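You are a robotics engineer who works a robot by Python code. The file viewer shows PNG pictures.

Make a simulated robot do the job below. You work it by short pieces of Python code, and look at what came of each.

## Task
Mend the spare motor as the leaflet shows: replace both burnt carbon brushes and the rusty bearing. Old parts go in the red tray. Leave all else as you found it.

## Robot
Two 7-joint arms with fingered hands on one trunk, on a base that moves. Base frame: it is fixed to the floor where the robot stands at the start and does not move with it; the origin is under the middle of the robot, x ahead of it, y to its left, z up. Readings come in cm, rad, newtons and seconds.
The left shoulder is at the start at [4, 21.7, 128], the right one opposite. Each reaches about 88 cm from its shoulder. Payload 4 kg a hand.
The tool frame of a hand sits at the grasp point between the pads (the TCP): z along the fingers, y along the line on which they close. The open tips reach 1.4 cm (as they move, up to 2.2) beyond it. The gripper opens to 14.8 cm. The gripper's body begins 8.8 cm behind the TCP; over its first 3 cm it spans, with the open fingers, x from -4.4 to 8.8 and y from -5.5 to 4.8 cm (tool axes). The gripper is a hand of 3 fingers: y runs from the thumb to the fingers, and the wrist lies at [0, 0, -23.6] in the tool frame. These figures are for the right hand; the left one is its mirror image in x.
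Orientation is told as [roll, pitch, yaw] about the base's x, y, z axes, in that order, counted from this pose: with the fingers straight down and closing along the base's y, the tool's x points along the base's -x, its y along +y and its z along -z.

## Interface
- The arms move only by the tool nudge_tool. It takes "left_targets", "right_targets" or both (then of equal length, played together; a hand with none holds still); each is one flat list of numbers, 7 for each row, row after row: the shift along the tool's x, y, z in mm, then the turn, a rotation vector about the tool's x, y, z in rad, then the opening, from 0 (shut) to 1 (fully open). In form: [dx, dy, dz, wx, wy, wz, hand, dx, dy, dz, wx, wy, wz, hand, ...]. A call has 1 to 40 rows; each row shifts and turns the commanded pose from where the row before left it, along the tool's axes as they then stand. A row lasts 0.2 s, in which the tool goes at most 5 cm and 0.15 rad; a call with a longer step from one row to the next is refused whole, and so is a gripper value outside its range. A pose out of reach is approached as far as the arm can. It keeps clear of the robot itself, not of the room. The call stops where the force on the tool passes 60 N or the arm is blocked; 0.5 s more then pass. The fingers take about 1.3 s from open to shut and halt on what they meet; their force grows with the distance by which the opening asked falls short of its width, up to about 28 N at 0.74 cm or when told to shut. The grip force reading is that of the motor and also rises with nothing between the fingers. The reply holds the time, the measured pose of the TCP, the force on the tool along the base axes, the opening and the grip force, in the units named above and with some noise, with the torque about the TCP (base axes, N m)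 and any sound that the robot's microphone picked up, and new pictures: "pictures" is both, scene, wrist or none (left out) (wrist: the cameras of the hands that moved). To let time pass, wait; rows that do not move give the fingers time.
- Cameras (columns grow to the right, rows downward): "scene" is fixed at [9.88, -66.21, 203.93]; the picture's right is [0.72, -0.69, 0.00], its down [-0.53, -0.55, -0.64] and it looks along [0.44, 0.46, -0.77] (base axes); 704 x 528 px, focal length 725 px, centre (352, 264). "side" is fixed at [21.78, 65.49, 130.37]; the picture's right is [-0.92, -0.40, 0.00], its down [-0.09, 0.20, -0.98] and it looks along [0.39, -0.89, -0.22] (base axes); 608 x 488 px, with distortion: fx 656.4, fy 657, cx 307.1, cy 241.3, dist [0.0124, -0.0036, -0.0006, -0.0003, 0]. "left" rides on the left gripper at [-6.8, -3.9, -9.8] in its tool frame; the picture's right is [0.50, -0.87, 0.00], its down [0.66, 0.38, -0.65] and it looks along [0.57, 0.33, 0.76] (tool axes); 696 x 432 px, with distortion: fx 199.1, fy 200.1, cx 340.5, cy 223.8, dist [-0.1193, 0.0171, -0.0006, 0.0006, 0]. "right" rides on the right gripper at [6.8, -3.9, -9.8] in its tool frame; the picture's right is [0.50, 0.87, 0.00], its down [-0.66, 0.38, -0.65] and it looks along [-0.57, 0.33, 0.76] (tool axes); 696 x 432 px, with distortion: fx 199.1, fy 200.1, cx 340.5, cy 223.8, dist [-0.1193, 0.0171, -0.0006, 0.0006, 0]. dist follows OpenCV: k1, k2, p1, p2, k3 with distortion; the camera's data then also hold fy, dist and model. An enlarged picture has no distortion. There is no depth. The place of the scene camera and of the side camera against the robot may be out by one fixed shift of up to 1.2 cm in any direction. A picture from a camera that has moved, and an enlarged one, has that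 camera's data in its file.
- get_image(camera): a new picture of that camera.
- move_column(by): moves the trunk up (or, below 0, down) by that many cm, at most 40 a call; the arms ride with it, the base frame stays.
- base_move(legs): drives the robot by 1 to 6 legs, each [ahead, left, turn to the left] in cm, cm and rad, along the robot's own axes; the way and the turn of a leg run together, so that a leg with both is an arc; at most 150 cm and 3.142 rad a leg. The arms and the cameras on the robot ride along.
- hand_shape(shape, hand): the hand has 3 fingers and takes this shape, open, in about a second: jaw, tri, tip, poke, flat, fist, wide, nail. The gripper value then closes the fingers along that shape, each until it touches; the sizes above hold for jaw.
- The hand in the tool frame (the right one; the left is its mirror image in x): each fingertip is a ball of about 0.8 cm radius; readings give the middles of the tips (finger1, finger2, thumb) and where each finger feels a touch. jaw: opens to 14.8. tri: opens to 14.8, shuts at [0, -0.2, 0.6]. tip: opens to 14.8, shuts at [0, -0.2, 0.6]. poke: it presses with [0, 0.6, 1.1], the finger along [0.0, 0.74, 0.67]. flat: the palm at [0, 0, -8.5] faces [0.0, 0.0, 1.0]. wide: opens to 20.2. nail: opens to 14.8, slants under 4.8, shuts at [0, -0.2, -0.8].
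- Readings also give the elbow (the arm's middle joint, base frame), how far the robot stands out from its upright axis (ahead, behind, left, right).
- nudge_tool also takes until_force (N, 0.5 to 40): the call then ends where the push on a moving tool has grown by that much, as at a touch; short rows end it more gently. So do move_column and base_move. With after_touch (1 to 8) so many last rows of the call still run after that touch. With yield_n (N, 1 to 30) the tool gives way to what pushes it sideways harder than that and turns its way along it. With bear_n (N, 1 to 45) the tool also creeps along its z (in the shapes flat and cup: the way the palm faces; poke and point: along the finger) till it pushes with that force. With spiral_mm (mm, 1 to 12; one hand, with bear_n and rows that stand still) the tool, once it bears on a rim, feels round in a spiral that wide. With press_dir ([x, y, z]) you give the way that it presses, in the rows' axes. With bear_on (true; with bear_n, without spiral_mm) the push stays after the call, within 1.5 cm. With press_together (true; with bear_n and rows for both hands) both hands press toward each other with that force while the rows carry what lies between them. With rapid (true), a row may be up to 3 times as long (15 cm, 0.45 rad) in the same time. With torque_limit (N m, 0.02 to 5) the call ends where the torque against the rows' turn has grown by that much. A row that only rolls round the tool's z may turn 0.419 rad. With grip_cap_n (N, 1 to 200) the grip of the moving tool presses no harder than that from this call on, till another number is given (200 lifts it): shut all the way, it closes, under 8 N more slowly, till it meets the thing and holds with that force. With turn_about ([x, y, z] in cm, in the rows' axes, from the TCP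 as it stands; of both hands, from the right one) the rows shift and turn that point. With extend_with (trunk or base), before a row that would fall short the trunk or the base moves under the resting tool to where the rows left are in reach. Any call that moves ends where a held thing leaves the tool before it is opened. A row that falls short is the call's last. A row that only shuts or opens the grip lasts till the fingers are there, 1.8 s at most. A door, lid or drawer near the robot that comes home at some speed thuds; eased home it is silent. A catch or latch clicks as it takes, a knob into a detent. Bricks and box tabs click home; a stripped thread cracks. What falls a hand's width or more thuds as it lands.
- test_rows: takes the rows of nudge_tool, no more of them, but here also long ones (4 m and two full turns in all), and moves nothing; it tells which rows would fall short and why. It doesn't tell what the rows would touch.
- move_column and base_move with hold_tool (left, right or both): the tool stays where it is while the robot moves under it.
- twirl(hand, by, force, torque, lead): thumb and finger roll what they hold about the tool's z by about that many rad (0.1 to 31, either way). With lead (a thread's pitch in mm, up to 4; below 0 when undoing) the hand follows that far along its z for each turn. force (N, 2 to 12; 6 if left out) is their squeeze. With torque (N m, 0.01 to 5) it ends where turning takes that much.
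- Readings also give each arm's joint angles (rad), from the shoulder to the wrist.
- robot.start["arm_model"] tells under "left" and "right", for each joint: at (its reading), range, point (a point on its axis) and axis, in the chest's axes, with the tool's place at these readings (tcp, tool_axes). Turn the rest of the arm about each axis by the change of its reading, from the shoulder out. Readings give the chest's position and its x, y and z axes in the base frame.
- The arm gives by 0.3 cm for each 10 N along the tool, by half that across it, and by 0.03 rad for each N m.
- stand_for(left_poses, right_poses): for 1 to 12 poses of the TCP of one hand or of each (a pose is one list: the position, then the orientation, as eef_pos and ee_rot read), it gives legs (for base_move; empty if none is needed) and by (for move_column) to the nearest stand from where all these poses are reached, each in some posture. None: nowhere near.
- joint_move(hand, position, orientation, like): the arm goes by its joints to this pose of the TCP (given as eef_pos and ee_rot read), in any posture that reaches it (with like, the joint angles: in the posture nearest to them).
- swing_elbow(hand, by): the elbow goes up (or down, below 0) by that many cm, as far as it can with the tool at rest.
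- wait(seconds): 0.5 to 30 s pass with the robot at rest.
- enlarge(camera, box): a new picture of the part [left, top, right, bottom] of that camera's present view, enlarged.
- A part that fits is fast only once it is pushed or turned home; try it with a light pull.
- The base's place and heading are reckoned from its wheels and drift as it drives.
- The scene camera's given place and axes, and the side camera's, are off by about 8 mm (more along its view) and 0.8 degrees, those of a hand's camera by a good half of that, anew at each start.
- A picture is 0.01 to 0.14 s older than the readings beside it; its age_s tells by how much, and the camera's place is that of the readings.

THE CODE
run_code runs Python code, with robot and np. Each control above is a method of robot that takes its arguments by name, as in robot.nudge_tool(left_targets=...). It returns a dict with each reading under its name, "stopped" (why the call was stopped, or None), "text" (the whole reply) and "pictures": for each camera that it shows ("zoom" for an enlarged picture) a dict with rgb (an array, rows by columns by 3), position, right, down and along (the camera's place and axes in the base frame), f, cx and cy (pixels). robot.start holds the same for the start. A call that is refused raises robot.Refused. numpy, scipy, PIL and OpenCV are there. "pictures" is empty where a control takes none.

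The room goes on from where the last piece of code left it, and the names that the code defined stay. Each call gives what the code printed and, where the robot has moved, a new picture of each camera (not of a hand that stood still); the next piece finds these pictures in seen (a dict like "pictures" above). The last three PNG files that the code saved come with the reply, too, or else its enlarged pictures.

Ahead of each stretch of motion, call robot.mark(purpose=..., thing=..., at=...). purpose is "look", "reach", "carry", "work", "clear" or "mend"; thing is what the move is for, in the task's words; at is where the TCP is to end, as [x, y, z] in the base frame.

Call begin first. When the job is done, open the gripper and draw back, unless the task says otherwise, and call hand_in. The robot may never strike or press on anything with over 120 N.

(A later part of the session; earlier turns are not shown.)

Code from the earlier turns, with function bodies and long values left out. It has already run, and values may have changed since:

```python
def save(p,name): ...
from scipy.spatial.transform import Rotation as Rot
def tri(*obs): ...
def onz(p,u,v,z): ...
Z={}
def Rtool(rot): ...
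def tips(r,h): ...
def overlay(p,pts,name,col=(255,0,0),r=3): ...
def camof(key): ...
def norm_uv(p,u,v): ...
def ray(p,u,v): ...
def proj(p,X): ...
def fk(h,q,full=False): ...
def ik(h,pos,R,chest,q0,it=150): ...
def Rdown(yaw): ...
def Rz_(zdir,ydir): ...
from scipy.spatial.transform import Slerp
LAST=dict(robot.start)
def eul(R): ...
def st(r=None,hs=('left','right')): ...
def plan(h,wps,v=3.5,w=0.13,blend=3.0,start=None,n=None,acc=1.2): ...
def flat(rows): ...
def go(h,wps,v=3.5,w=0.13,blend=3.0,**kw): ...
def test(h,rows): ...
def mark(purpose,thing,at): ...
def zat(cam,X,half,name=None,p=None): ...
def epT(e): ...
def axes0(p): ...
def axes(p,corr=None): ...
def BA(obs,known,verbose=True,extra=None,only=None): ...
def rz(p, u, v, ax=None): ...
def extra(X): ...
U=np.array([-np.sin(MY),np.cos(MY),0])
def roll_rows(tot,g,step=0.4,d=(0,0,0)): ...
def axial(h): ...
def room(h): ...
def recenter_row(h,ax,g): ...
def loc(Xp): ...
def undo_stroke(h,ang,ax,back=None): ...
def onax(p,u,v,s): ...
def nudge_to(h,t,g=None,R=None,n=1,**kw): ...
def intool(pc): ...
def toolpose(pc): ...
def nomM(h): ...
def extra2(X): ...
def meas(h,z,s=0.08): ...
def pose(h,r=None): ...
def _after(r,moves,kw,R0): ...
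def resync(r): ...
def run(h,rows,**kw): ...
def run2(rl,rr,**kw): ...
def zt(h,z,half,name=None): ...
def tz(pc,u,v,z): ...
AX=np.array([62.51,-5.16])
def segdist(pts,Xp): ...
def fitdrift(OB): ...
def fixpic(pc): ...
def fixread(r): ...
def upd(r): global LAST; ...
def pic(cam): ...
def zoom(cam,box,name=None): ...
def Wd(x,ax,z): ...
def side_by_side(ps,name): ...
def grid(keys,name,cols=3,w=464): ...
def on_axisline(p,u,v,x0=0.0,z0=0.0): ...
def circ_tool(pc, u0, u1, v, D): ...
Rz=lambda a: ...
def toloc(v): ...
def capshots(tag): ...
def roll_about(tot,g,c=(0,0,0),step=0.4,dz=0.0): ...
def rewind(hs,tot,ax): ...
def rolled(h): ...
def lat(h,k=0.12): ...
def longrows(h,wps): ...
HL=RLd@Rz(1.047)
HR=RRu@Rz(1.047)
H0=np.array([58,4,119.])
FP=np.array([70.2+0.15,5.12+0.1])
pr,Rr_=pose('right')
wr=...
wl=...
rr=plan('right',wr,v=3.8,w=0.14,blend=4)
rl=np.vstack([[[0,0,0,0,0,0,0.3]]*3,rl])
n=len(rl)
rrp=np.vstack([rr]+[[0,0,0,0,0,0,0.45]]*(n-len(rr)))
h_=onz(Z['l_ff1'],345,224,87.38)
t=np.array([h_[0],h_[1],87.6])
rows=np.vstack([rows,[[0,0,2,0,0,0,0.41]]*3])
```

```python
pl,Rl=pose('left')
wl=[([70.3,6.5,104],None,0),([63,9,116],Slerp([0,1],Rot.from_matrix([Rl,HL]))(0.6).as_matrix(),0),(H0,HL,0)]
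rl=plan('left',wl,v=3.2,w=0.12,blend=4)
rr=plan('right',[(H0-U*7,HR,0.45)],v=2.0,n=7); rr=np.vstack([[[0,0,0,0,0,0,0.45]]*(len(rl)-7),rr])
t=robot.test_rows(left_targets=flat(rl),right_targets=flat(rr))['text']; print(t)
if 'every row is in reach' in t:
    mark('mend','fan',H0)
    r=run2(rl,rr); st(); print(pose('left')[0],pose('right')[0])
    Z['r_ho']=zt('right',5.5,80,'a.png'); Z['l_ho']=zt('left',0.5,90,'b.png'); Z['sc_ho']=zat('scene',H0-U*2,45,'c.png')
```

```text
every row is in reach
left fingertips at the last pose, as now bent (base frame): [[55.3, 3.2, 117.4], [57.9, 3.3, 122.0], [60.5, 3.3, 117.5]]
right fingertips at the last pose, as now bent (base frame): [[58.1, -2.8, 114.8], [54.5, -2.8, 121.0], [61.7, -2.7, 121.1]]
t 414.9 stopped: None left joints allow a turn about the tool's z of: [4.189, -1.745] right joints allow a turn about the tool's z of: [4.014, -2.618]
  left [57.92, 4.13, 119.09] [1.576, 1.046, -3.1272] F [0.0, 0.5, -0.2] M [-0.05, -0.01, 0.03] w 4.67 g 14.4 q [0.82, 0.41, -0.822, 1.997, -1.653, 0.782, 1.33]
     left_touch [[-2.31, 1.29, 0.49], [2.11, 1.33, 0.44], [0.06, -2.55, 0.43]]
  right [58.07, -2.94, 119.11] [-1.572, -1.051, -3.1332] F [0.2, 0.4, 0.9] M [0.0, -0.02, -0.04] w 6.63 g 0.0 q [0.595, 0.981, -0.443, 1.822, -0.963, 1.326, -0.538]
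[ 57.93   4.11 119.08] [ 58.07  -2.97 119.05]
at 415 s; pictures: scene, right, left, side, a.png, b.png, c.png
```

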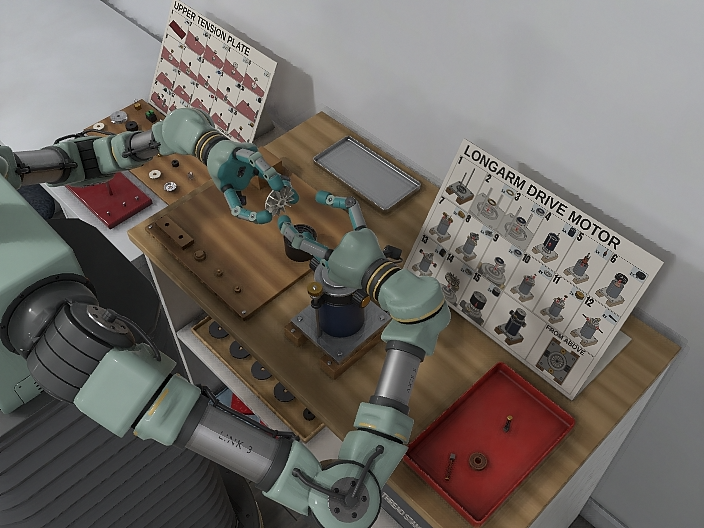

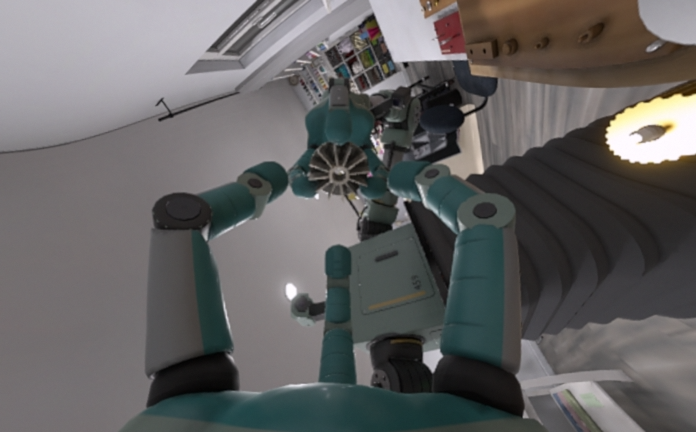

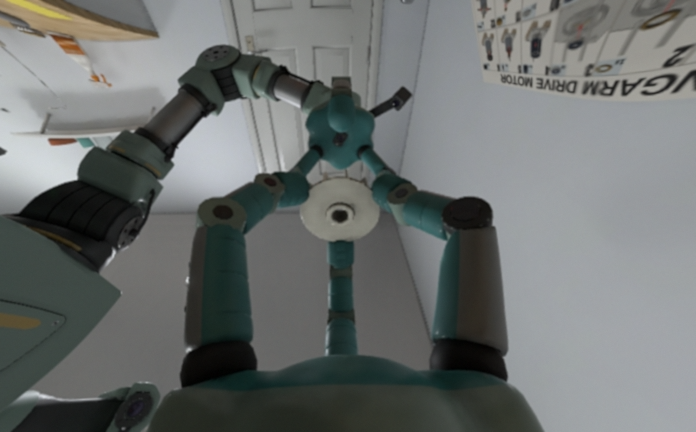

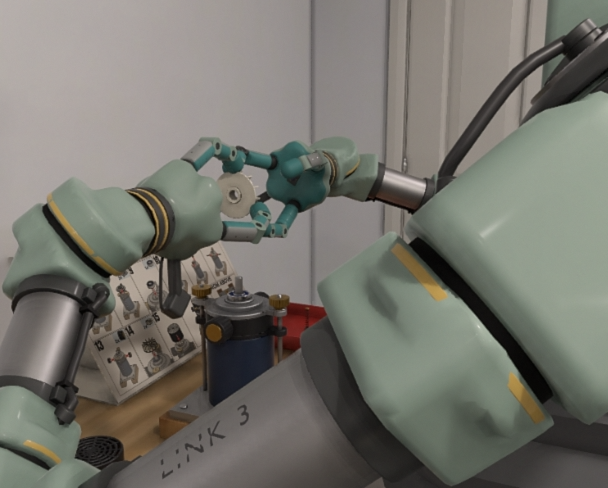

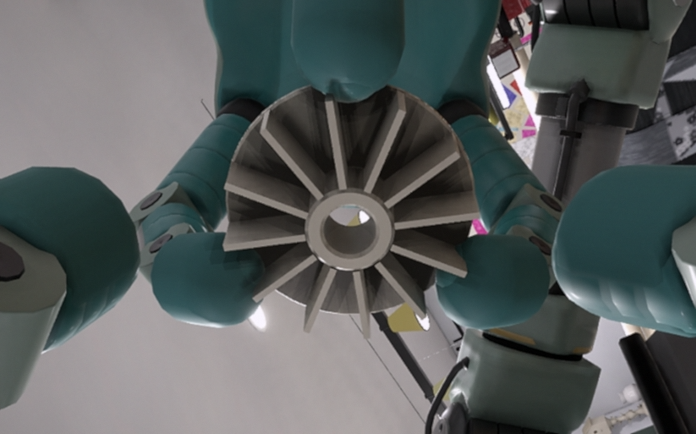

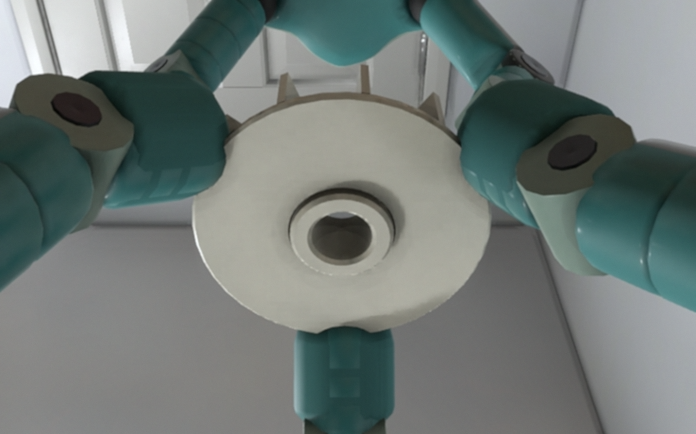

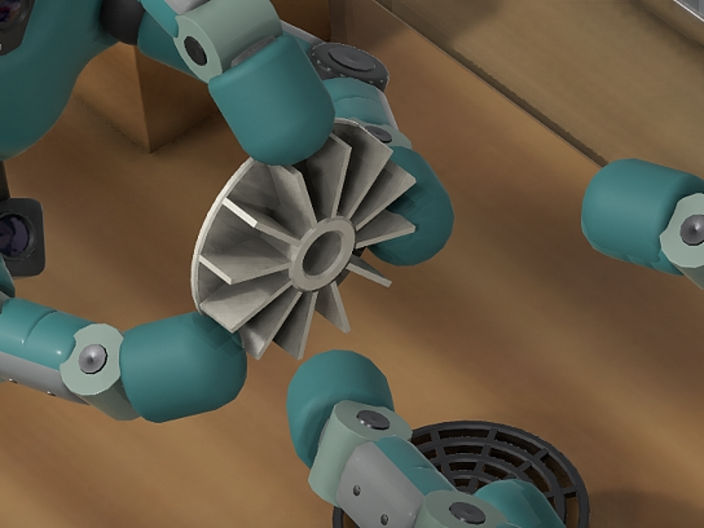

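```python
a=Z['r_ho']; b=Z['sc_ho']
hub,e=tri((a,349,231),(b,322,254)); p,R=pose('right'); print(hub,e,R.T@(hub-p))
ta=[(329,97),(402,108),(457,153),(479,216),(465,275),(425,318),(366,338),(307,333),(256,300),(224,248),(226,186),(262,128)]
tb=[(225,200),(201,257),(232,333),(258,359),(301,359),(348,332),(390,284),(415,229),(415,180),(392,152),(350,147),(296,170)]
pts=[]
for u in ta:
    c_=[(tri((a,*u),(b,*v)),v) for v in tb]
    best=min(c_,key=lambda x:x[0][1][0]+0.3*abs((x[0][0]-hub)@U)); pts.append(best[0][0]); print(u,best[1],(R.T@(best[0][0]-hub)).round(2),best[0][1][0])
```

```text
[ 57.82   2.56 119.09] [0.04, 0.04] [-0.12  0.11  5.53]
(329, 97) (415, 229) [ 2.08 -1.61 -0.01] 0.03
(402, 108) (390, 284) [ 2.58 -0.38 -0.02] 0.03
(457, 153) (348, 332) [ 2.4   0.95 -0.05] 0.04
(479, 216) (301, 359) [ 1.58  2.   -0.09] 0.02
(465, 275) (258, 359) [ 0.37  2.53 -0.09] 0.03
(425, 318) (232, 333) [-0.92  2.41 -0.08] 0.04
(366, 338) (201, 257) [-2.39  1.68  0.59] 0.08
(307, 333) (225, 200) [-2.93  0.46  0.6 ] 0.07
(256, 300) (296, 170) [-2.41 -0.96  0.06] 0.01
(224, 248) (350, 147) [-1.58 -2.03 -0.03] 0.01
(226, 186) (392, 152) [-0.34 -2.52 -0.05] 0.03
(262, 128) (415, 180) [ 0.99 -2.39 -0.01] 0.04
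at 415 s; pictures: none, as the robot has not moved
```

```python
p,R=pose('right'); t=p+R@np.array([-0.12,0.11,5.38])
mark('mend','fan',t)
rr=plan('right',[(p+R@np.array([-0.12,0.11,2.5]),None,0.43),(t,None,0.42)],v=1.2,blend=1)
r=run('right',rr,until_force=3); st(hs=['right'])
Z['r_ho2']=zt('right',0.5,80,'a.png'); Z['sc_ho2']=zat('scene',H0-U*2,45,'b.png')
if not r['stopped']:
    r=run('right',[[0,0,0,0,0,0,0]],grip_cap_n=15); st()
    Z['r_ho3']=zt('right',0.5,80,'c.png')
```

```text
t 417.7 stopped: None right joints allow a turn about the tool's z of: [4.538, -2.618]
  right [57.9, 2.51, 119.11] [-1.574, -1.049, -3.1332] F [-0.1, -0.3, 0.1] M [-0.01, -0.01, 0.04] w 6.21 g 0.0 q [0.634, 0.902, -0.508, 1.92, -1.021, 1.164, -0.389]
t 419.0 stopped: None right joints allow a turn about the tool's z of: [4.538, -2.618]
  left [57.9, 4.09, 119.05] [1.571, 1.046, -3.1302] F [-1.0, -1.2, -0.2] M [0.03, -0.06, 0.04] w 4.67 g 14.0 q [0.82, 0.408, -0.824, 1.997, -1.653, 0.782, 1.328]
     left_mean force [-0.07, -0.33, -0.3]
     left_touch [[-2.34, 1.33, 0.45], [2.18, 1.41, 0.49], [0.08, -2.56, 0.47]]
  right [57.9, 2.55, 119.11] [-1.573, -1.05, -3.1322] F [0.6, 1.3, 1.0] M [0.0, 0.01, 0.02] w 4.5 g 15.1 q [0.634, 0.901, -0.508, 1.922, -1.023, 1.164, -0.387]
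     right_mean force [0.04, 0.25, 0.07]
     right_touch [[2.22, 1.2, 0.62], [-2.24, 1.3, 0.6], [-0.09, -2.59, 0.59]]
at 419 s; pictures: scene, right, side, a.png, b.png, c.png
```

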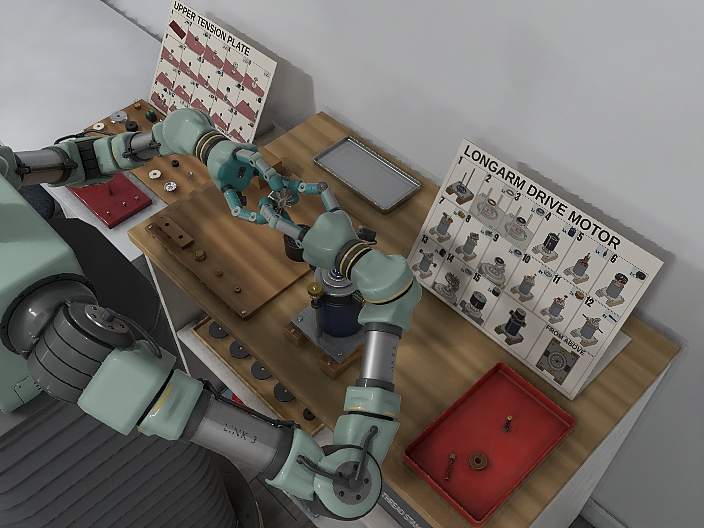

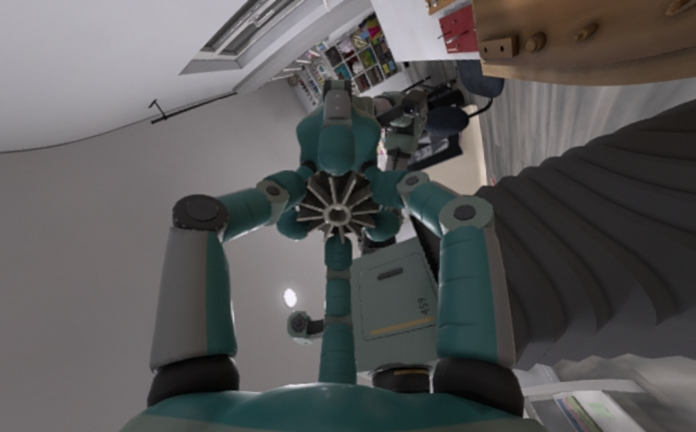

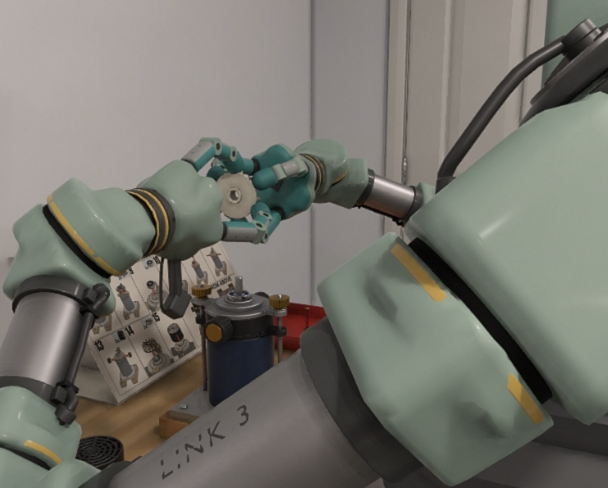

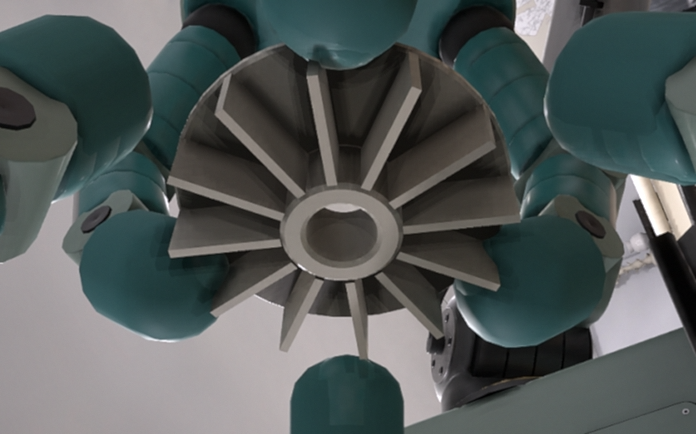

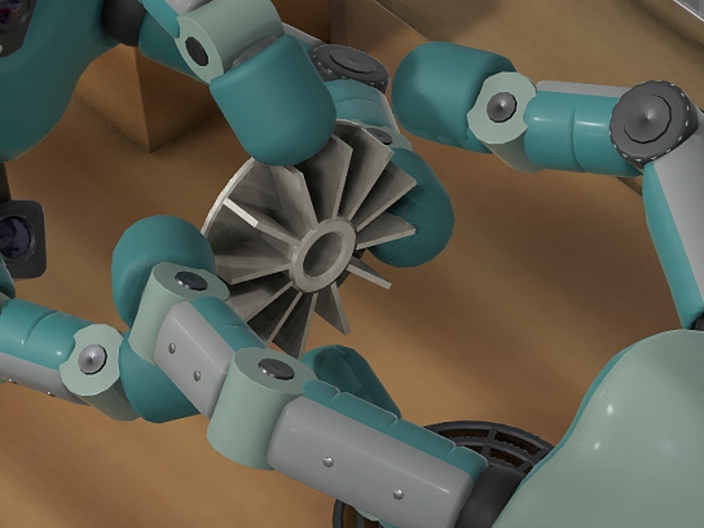

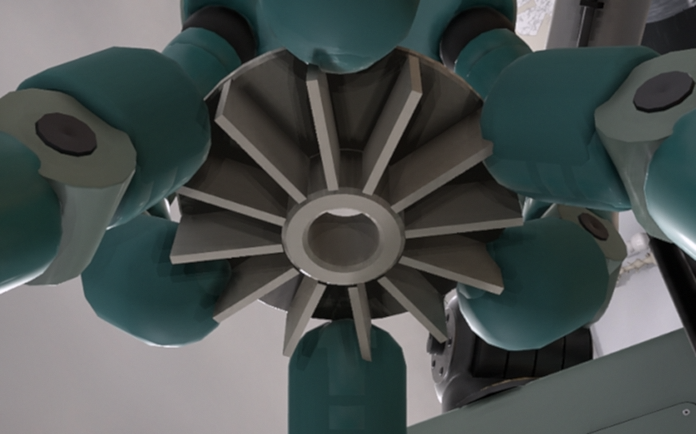

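```python
mark('mend','fan',[AX[0]+0.2,AX[1]+0.1,114.6])
r=run('left',[[0,0,0,0,0,0,0.45]]); st()
ok=LAST['left_gripper_width']>6 and not any(LAST.get('left_touch',[None])) and sum(x is not None for x in LAST.get('right_touch',[]))==3
pl,Rl=pose('left'); pr,Rr_=pose('right')
wl=[(pl+U*8,None,0.45),([57,45,114],Slerp([0,1],Rot.from_matrix([Rl,Rdown(2.09)]))(0.75).as_matrix(),0.45)]
rl=plan('left',wl,v=3.8,w=0.13,blend=3)
t=np.array([62.7,-5.05,114.6])
rr=plan('right',[(pr-U*2,None,0),(t+[0,0,2],Rdown(2.09),0),(t,None,0)],v=3.0,w=0.13,blend=1); rr=np.vstack([[0,0,0,0,0,0,0],rr])
n=max(len(rl),len(rr)); padr=lambda a:np.vstack([a]+[[0,0,0,0,0,0,a[-1,6]]]*(n-len(a)))
tt=robot.test_rows(left_targets=flat(padr(rl)),right_targets=flat(padr(rr)))['text']; print(ok,len(rl),len(rr),tt)
if ok and 'every row is in reach' in tt:
    r=run2(rl,rr); st(); print(pose('right')[0])
    Z['r_fanB4']=zt('right',4,80,'a.png'); Z['sc_fanB4']=zat('scene',[AX[0],AX[1],110],40,'b.png'); Z['si_fanB4']=zat('side',[AX[0],AX[1],110],70,'c.png')
```

```text
t 420.1 stopped: None left joints allow a turn about the tool's z of: [4.189, -1.745]
  left [57.92, 4.13, 119.07] [1.573, 1.046, -3.1272] F [0.4, 0.3, -0.3] M [0.03, 0.02, -0.01] w 6.6 g 0.1 q [0.82, 0.41, -0.822, 1.997, -1.653, 0.782, 1.33]
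     left_mean force [-0.23, -0.19, -0.43]
  right [57.89, 2.53, 119.09] [-1.573, -1.05, -3.1322] F [0.6, -0.1, 1.0] M [-0.01, 0.0, 0.02] w 4.56 g 14.8 q [0.634, 0.902, -0.508, 1.922, -1.023, 1.164, -0.389]
     right_mean force [0.27, 0.14, 0.1]
     right_touch [[2.19, 1.15, 0.57], [-2.13, 1.29, 0.55], [-0.16, -2.6, 0.63]]
True 13 16 every row is in reach
left fingertips at the last pose, as now bent (base frame): [[53.5, 46.3, 112.6], [57.1, 40.7, 114.9], [60.7, 46.3, 112.6]]
right fingertips at the last pose, as now bent (base frame): [[62.7, -8.5, 114.0], [60.1, -4.0, 113.9], [65.4, -4.0, 114.0]]
t 424.6 stopped: None left joints allow a turn about the tool's z of: [3.665, -2.793] right joints allow a turn about the tool's z of: [3.665, -2.967]
  left [57.23, 44.9, 114.03] [0.204, 0.342, 2.1328] F [0.0, -0.5, 0.0] M [0.0, 0.01, -0.02] w 6.63 g 0.2 q [1.41, 1.175, -1.082, 1.913, -1.887, 1.997, 0.654]
  right [62.71, -5.09, 114.67] [0.001, 0.0, 2.0938] F [0.0, 0.3, -0.5] M [0.02, -0.01, -0.04] w 4.55 g 14.8 q [1.742, 0.719, -1.471, 1.819, -2.152, 2.164, -0.159]
     right_touch [[2.19, 1.25, 0.57], [-2.16, 1.26, 0.6], [-0.08, -2.61, 0.59]]
[ 62.71  -5.07 114.64]
at 425 s; pictures: scene, right, left, side, a.png, b.png, c.png
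```

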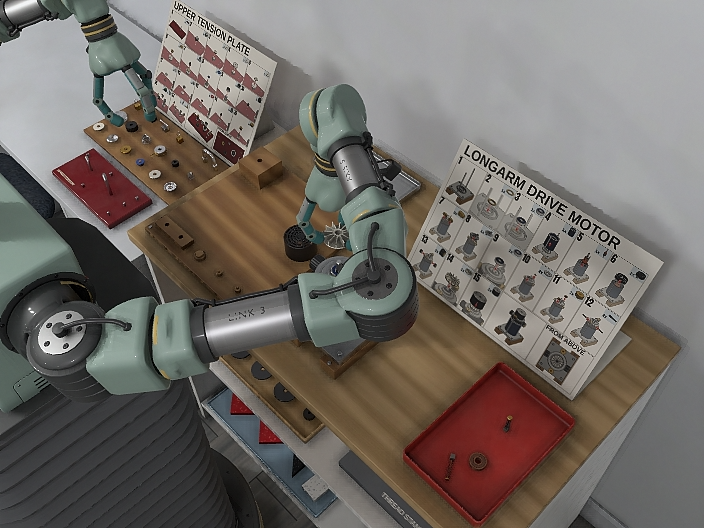

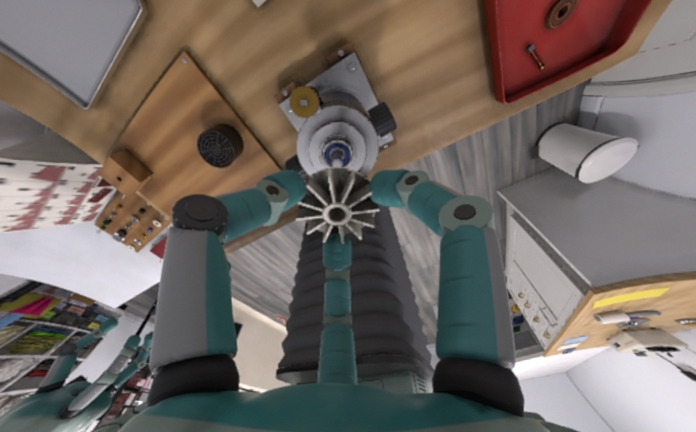

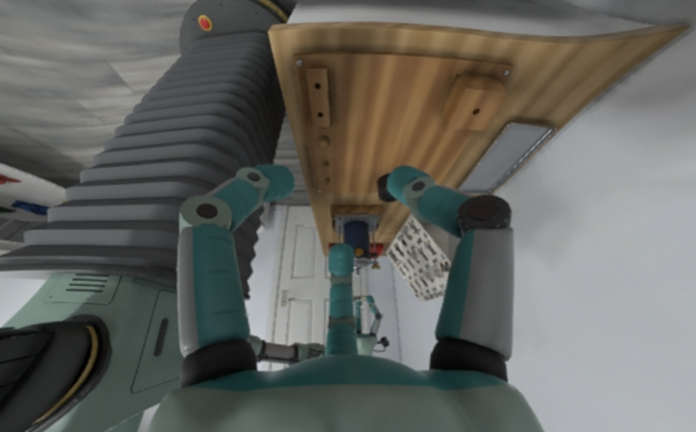

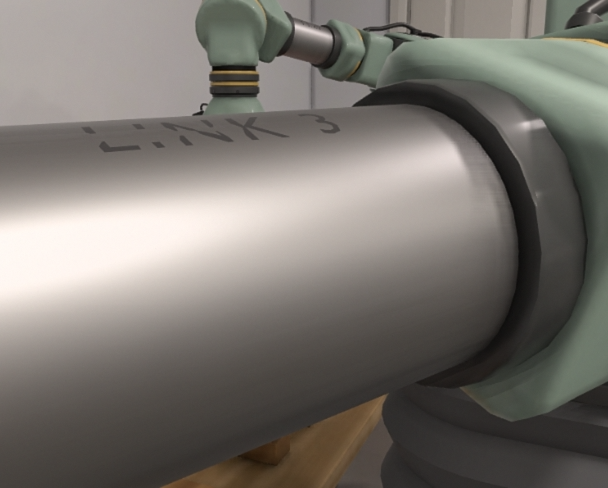

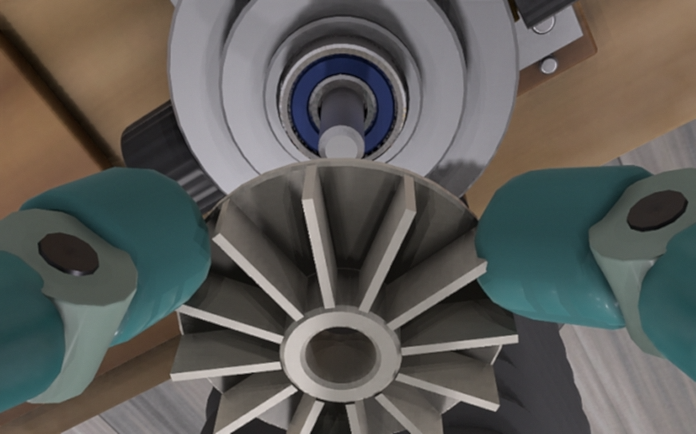

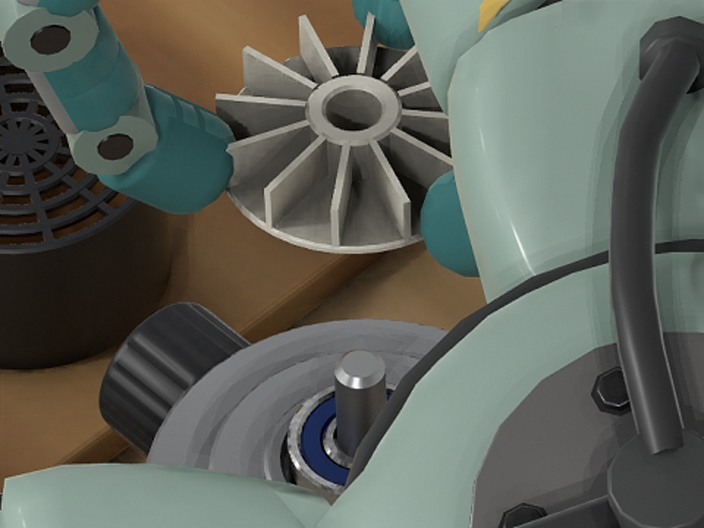

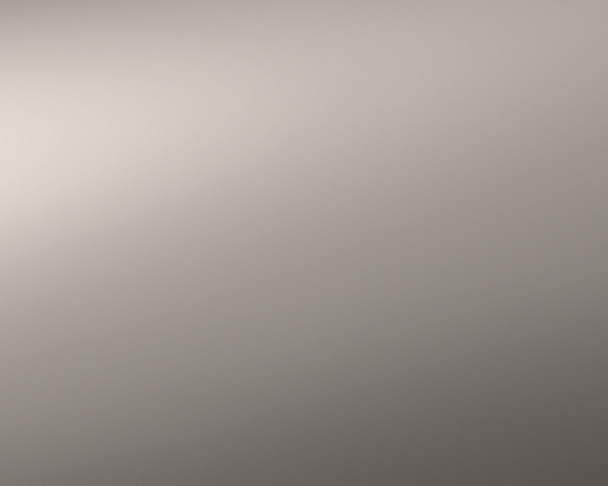

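```python
a=Z['r_fanB4']; b=Z['sc_fanB4']
hub,e1=tri((a,341,355),(b,354,109)); sh,e2=tri((a,341,147),(b,360,364)); print(hub,e1,sh,e2,hub-sh, hub-pose('right')[0])
for u,v in [((517,339),(406,205)),((498,407),(335,215)),((174,377),(302,18)),((180,310),(372,15))]:
    print(tri((a,*u),(b,*v)))
p,R=pose('right'); d=sh-hub
t=np.array([p[0]+d[0]-0.05,p[1]+d[1]-0.02,108.8]); print(t)
mark('mend','fan',[t[0],t[1],106.1])
r=go('right',[(t+[0,0,1.5],None,0),(t,None,0)],v=2.0,blend=0.7); st(hs=['right']); print(pose('right')[0])
Z['r_fanB5']=zt('right',2,80,'a.png'); Z['sc_fanB5']=zat('scene',[AX[0],AX[1],107],30,'b.png')
```

```text
[ 62.65  -5.07 114.35] [0.1, 0.1] [ 62.65  -4.94 106.82] [0.07, 0.07] [ 0.   -0.13  7.53] [-0.04  0.07 -0.34]
(array([ 61.66,  -7.5 , 114.41]), [0.11, 0.11])
(array([ 60.58,  -6.74, 114.41]), [0.13, 0.13])
(array([ 63.56,  -2.67, 114.33]), [0.13, 0.13])
(array([ 64.52,  -3.54, 114.36]), [0.14, 0.14])
[ 62.64  -5.03 108.8 ]
t 426.1 stopped: None right joints allow a turn about the tool's z of: [3.491, -2.967]
  right [62.7, -5.03, 108.74] [0.001, 0.0, 2.0938] F [-0.2, -0.4, -0.2] M [0.0, 0.01, 0.01] w 4.55 g 15.3 q [1.616, 0.731, -1.482, 1.861, -2.203, 2.059, -0.084]
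     right_touch [[2.2, 1.24, 0.54], [-2.19, 1.24, 0.72], [-0.1, -2.57, 0.67]]
[ 62.66  -5.03 108.78]
at 426 s; pictures: scene, right, side, a.png, b.png
```

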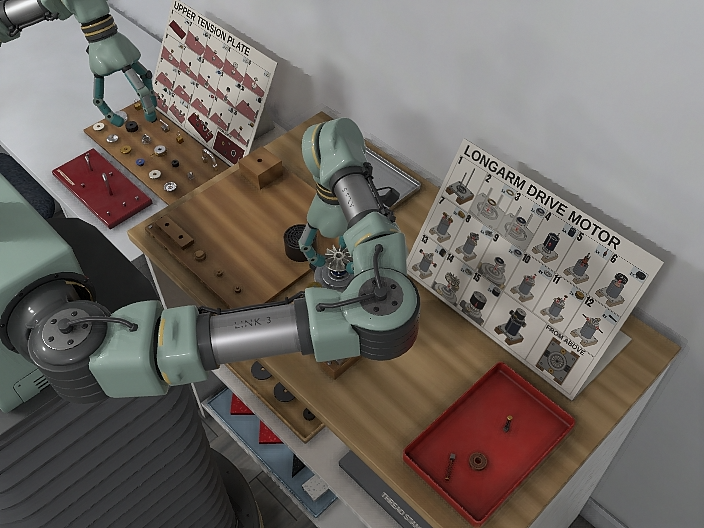

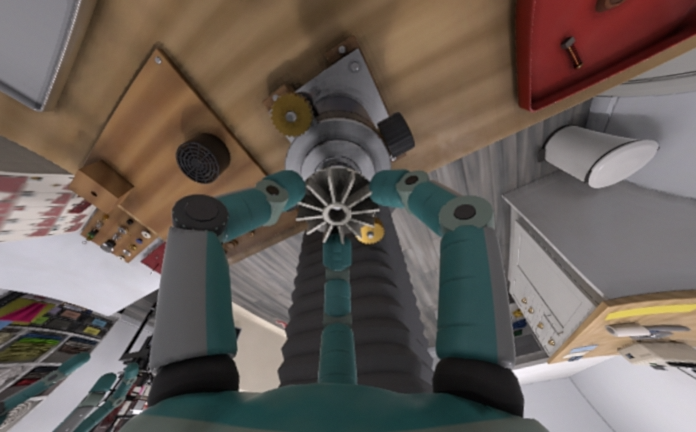

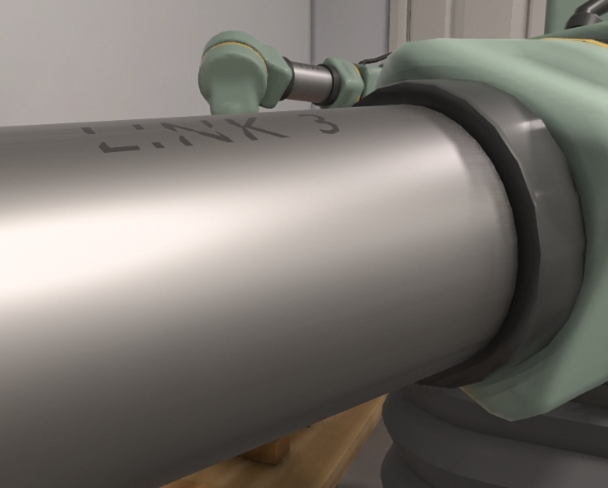

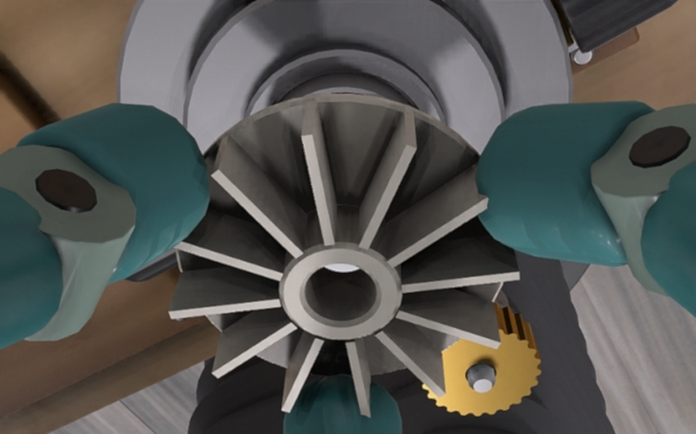

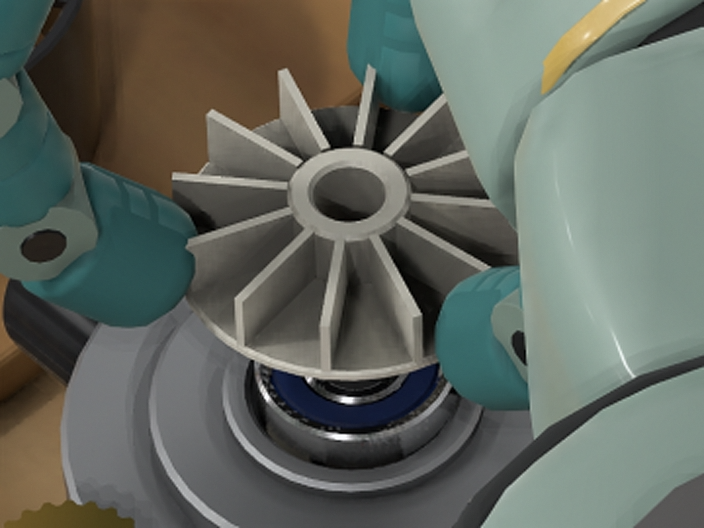

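```python
mark('mend','fan',[62.68,-5.08,106.2])
R=pose('right')[1]; d0=R.T@np.array([0.2,-0.6,0])
r=run('right',[[d0[0],d0[1],1,0,0,0,0]]+[[0,0,2,0,0,0,0]]*3+[[0,0,3.5,0,0,0,0]]*4+[[0,0,2,0,0,0,0]]*3,until_force=5); st(hs=['right']); print(pose('right')[0])
if pose('right')[0][2]<106.6:
    r=run('right',[[0,0,0,0,0,0,0]]*5,bear_n=10); st(hs=['right']); print(pose('right')[0])
Z['r_fanB6']=zt('right',1,80,'a.png'); Z['sc_fanB6']=zoom('scene',[295,238,385,306]); side_by_side([Z['sc_f'],Z['sc_fanB6']],'b.png')
```

```text
t 429.1 stopped: stopped in row 11 (right hand): the force on the tool changed by as much as was asked; the commanded pose now lies on the row's line, as far along as the tool got right joints allow a turn about the tool's z of: [3.491, -3.142] stopped in row 11 (right hand): the force on the tool changed by as much as was asked; the commanded pose now lies on the row's line, as far along as the tool got
  right [62.77, -4.98, 106.35] [0.0, 0.0, 2.0938] F [-1.0, 1.0, 1.1] M [-0.01, 0.02, 0.01] w 4.55 g 15.5 q [1.567, 0.735, -1.491, 1.864, -2.225, 2.016, -0.063]
     right_touch [[2.25, 1.29, 0.64], [-2.19, 1.26, 0.58], [0.01, -2.58, 0.58]]
[ 62.77  -4.98 106.35]
t 430.3 stopped: None right joints allow a turn about the tool's z of: [3.491, -3.142]
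  right [62.77, -5.06, 106.2] [-0.008, 0.002, 2.0968] F [-0.6, -0.3, 10.2] M [0.04, -0.05, 0.02] w 4.55 g 14.7 q [1.564, 0.737, -1.489, 1.868, -2.229, 2.009, -0.061]
     right_mean force [-1.03, 0.06, 6.66]
     right_touch [[2.18, 1.12, 0.64], [-2.24, 1.17, 0.62], [-0.03, -2.62, 0.55]]
[ 62.77  -5.06 106.2 ]
at 430 s; pictures: scene, right, side, a.png, b.png
```

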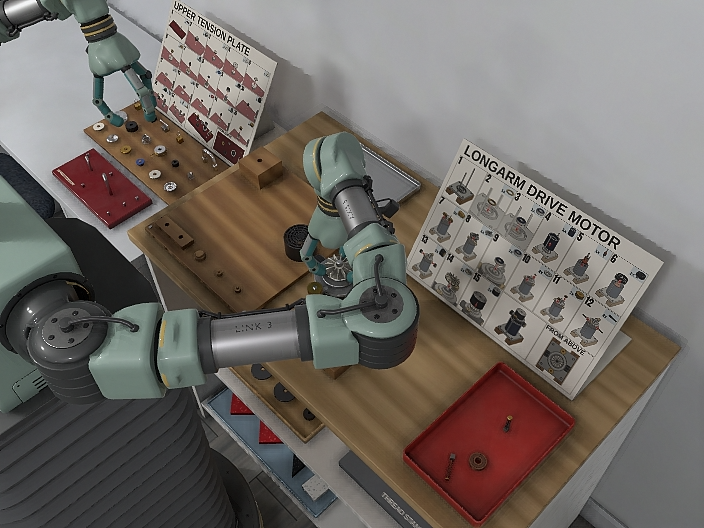

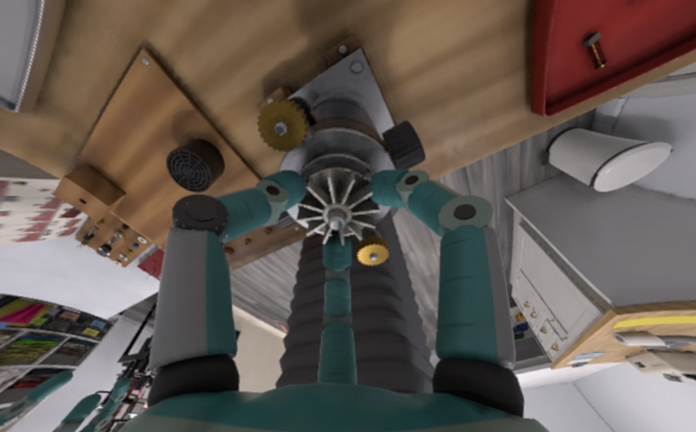

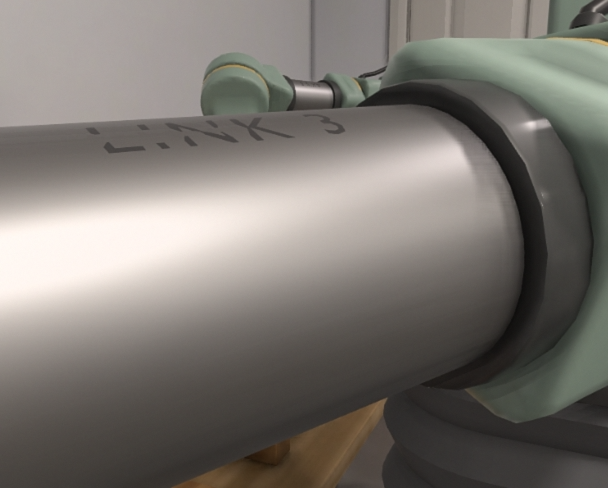

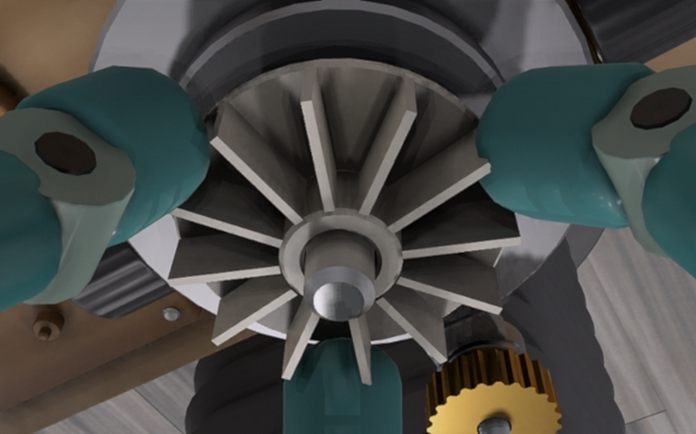

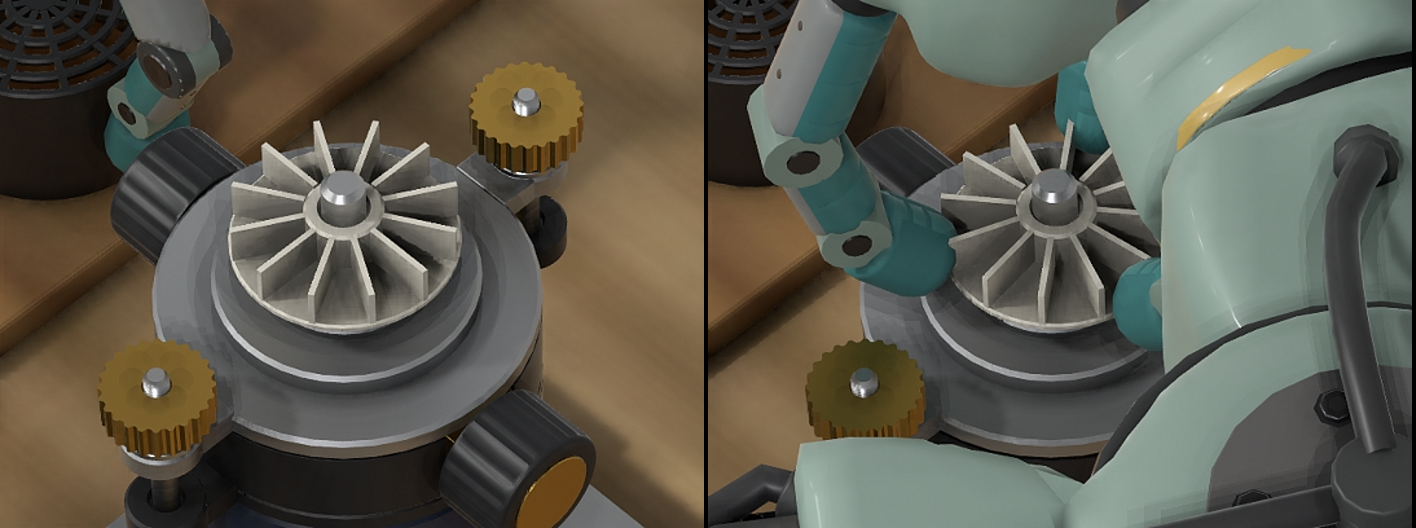

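```python
mark('clear','fan',[62.7,-5.05,111.5])
r=run('right',[[0,0,0,0,0,0,0.44]]); st(hs=['right']); print(LAST['right_fingertips'])
free=LAST['right_gripper_width']>6.2 and not any(LAST.get('right_touch',[None]))
cv1,e=tri((Z['r_cov1'],326,262),(Z['si_cov0'],281,261)); print(free,cv1,e,onz(Z['r_cov1'],326,262,91.53))
if free:
    cvx=np.array([*onz(Z['r_cov1'],326,262,91.53)[:2],90.05])
    p,_=pose('right')
    mark('reach','fan cover',cvx)
    rr=plan('right',[(p+[0,0,5.5],None,0.44),([66.5,7,110],None,0.58),([cvx[0],cvx[1],100],None,0.6),([cvx[0],cvx[1],93.5],None,0.58)],v=3.8,blend=3)
    r=run('right',rr); st(hs=['right']); print(pose('right')[0],LAST['right_elbow'])
    Z['r_cov2']=zt('right',2,100,'a.png'); Z['l_chk']=zat('left',[AX[0],AX[1],105],22,'b.png')
```

```text
t 432.4 stopped: None right joints allow a turn about the tool's z of: [3.491, -3.142]
  right [62.69, -5.16, 106.35] [-0.006, 0.003, 2.0948] F [0.5, -0.2, 0.6] M [0.03, 0.01, -0.01] w 6.48 g 0.1 q [1.566, 0.738, -1.491, 1.871, -2.227, 2.011, -0.059]
     right_mean force [-0.44, 0.3, 0.6]
[[3.47, 1.99, 0.57], [-3.49, 2.1, 0.6], [0.04, -4.01, 0.59]]
True [70.04 15.21 91.59] [0.15, 0.15] [70.11 15.33 91.53]
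t 435.5 stopped: None right joints allow a turn about the tool's z of: [3.142, -3.142]
  right [70.07, 15.3, 93.13] [-0.004, 0.003, 2.0948] F [-0.7, 0.4, 0.5] M [0.01, 0.0, -0.01] w 8.55 g 0.0 q [1.342, 0.12, -1.545, 1.211, -2.347, 1.791, 0.014]
[70.07 15.3  93.17] [54.32, -8.37, 119.97]
at 435 s; pictures: scene, right, side, a.png, b.png
```

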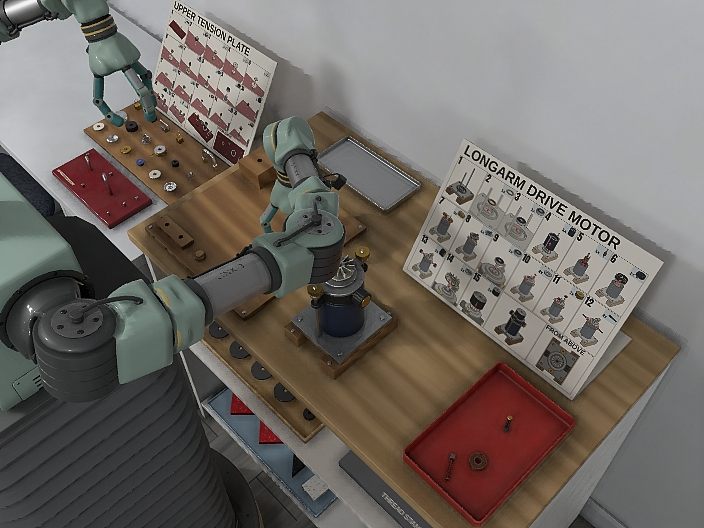

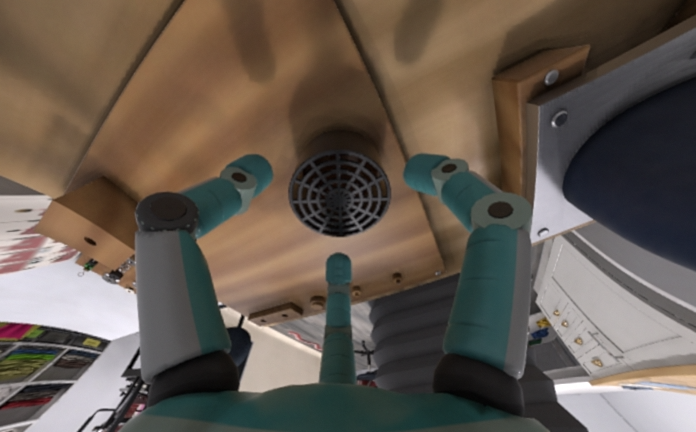

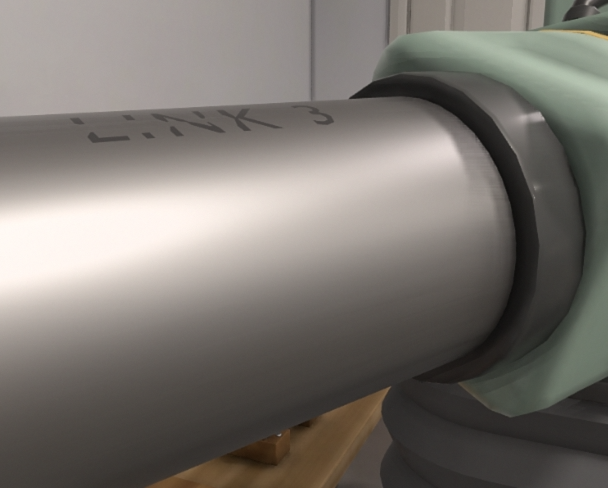

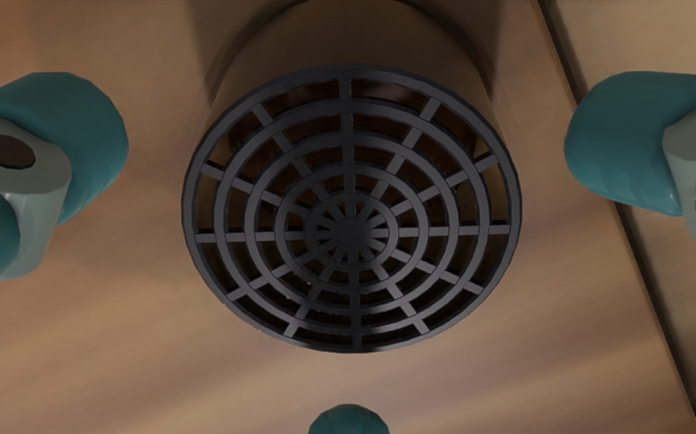

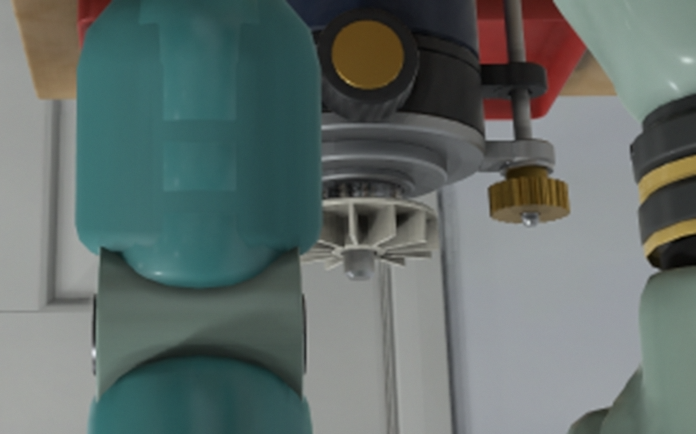

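```python
c_=onz(Z['r_cov2'],352,233,91.53); print(c_)
t=np.array([c_[0],c_[1],90.05]); mark('reach','fan cover',t)
r=go('right',[(t+[0,0,1.5],None,0.55),(t,None,0.53)],v=1.5,blend=0.5,until_force=3); st(hs=['right'])
r=run('right',[[0,0,0,0,0,0,0]],grip_cap_n=22); st(hs=['right']); print(pose('right')[0])
Z['r_cov3']=zt('right',-0.5,110,'c.png')
if sum(x is not None for x in LAST.get('right_touch',[]))==3:
    p,_=pose('right'); t=np.array([62.65,-5.05,114.0])
    mark('carry','fan cover',[t[0],t[1],106.1])
    rr=plan('right',[(p+[0,0,8],None,0),([67,9,113],None,0),(t+[0,1.5,1],None,0),(t,None,0)],v=3.6,blend=4)
    r=run('right',rr); st(hs=['right']); print(pose('right')[0])
    Z['r_cov4']=zt('right',3,120,'a.png'); Z['sc_cov4']=zat('scene',[AX[0],AX[1],111],45,'b.png')
```

```text
[70.09 15.24 91.53]
t 437.5 stopped: None right joints allow a turn about the tool's z of: [3.142, -3.142]
  right [70.06, 15.4, 89.92] [-0.004, 0.003, 2.0948] F [-0.8, 0.1, -0.3] M [-0.01, 0.02, 0.01] w 7.89 g 0.0 q [1.29, 0.108, -1.555, 1.166, -2.361, 1.735, 0.014]
t 438.8 stopped: None right joints allow a turn about the tool's z of: [3.142, -3.142]
  right [70.06, 15.37, 89.9] [-0.004, 0.003, 2.0948] F [-0.4, 0.1, -0.1] M [0.01, -0.02, -0.03] w 6.17 g 22.0 q [1.29, 0.108, -1.555, 1.166, -2.361, 1.733, 0.014]
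     right_mean force [-0.15, -0.15, 0.15]
     right_touch [[2.97, 1.59, 0.47], [-2.75, 1.85, 0.59], [-0.12, -3.28, 0.42]]
[70.07 15.32 89.97]
t 441.9 stopped: None right joints allow a turn about the tool's z of: [3.665, -2.967]
  right [62.7, -5.09, 114.13] [-0.004, 0.001, 2.0948] F [0.1, -0.7, -0.7] M [0.02, 0.0, -0.01] w 6.15 g 21.6 q [1.754, 0.719, -1.497, 1.819, -2.126, 2.128, -0.14]
     right_touch [[3.04, 1.61, 0.56], [-3.0, 1.7, 0.44], [-0.01, -3.31, 0.46]]
[ 62.69  -5.09 114.12]
at 442 s; pictures: scene, right, side, c.png, a.png, b.png
```

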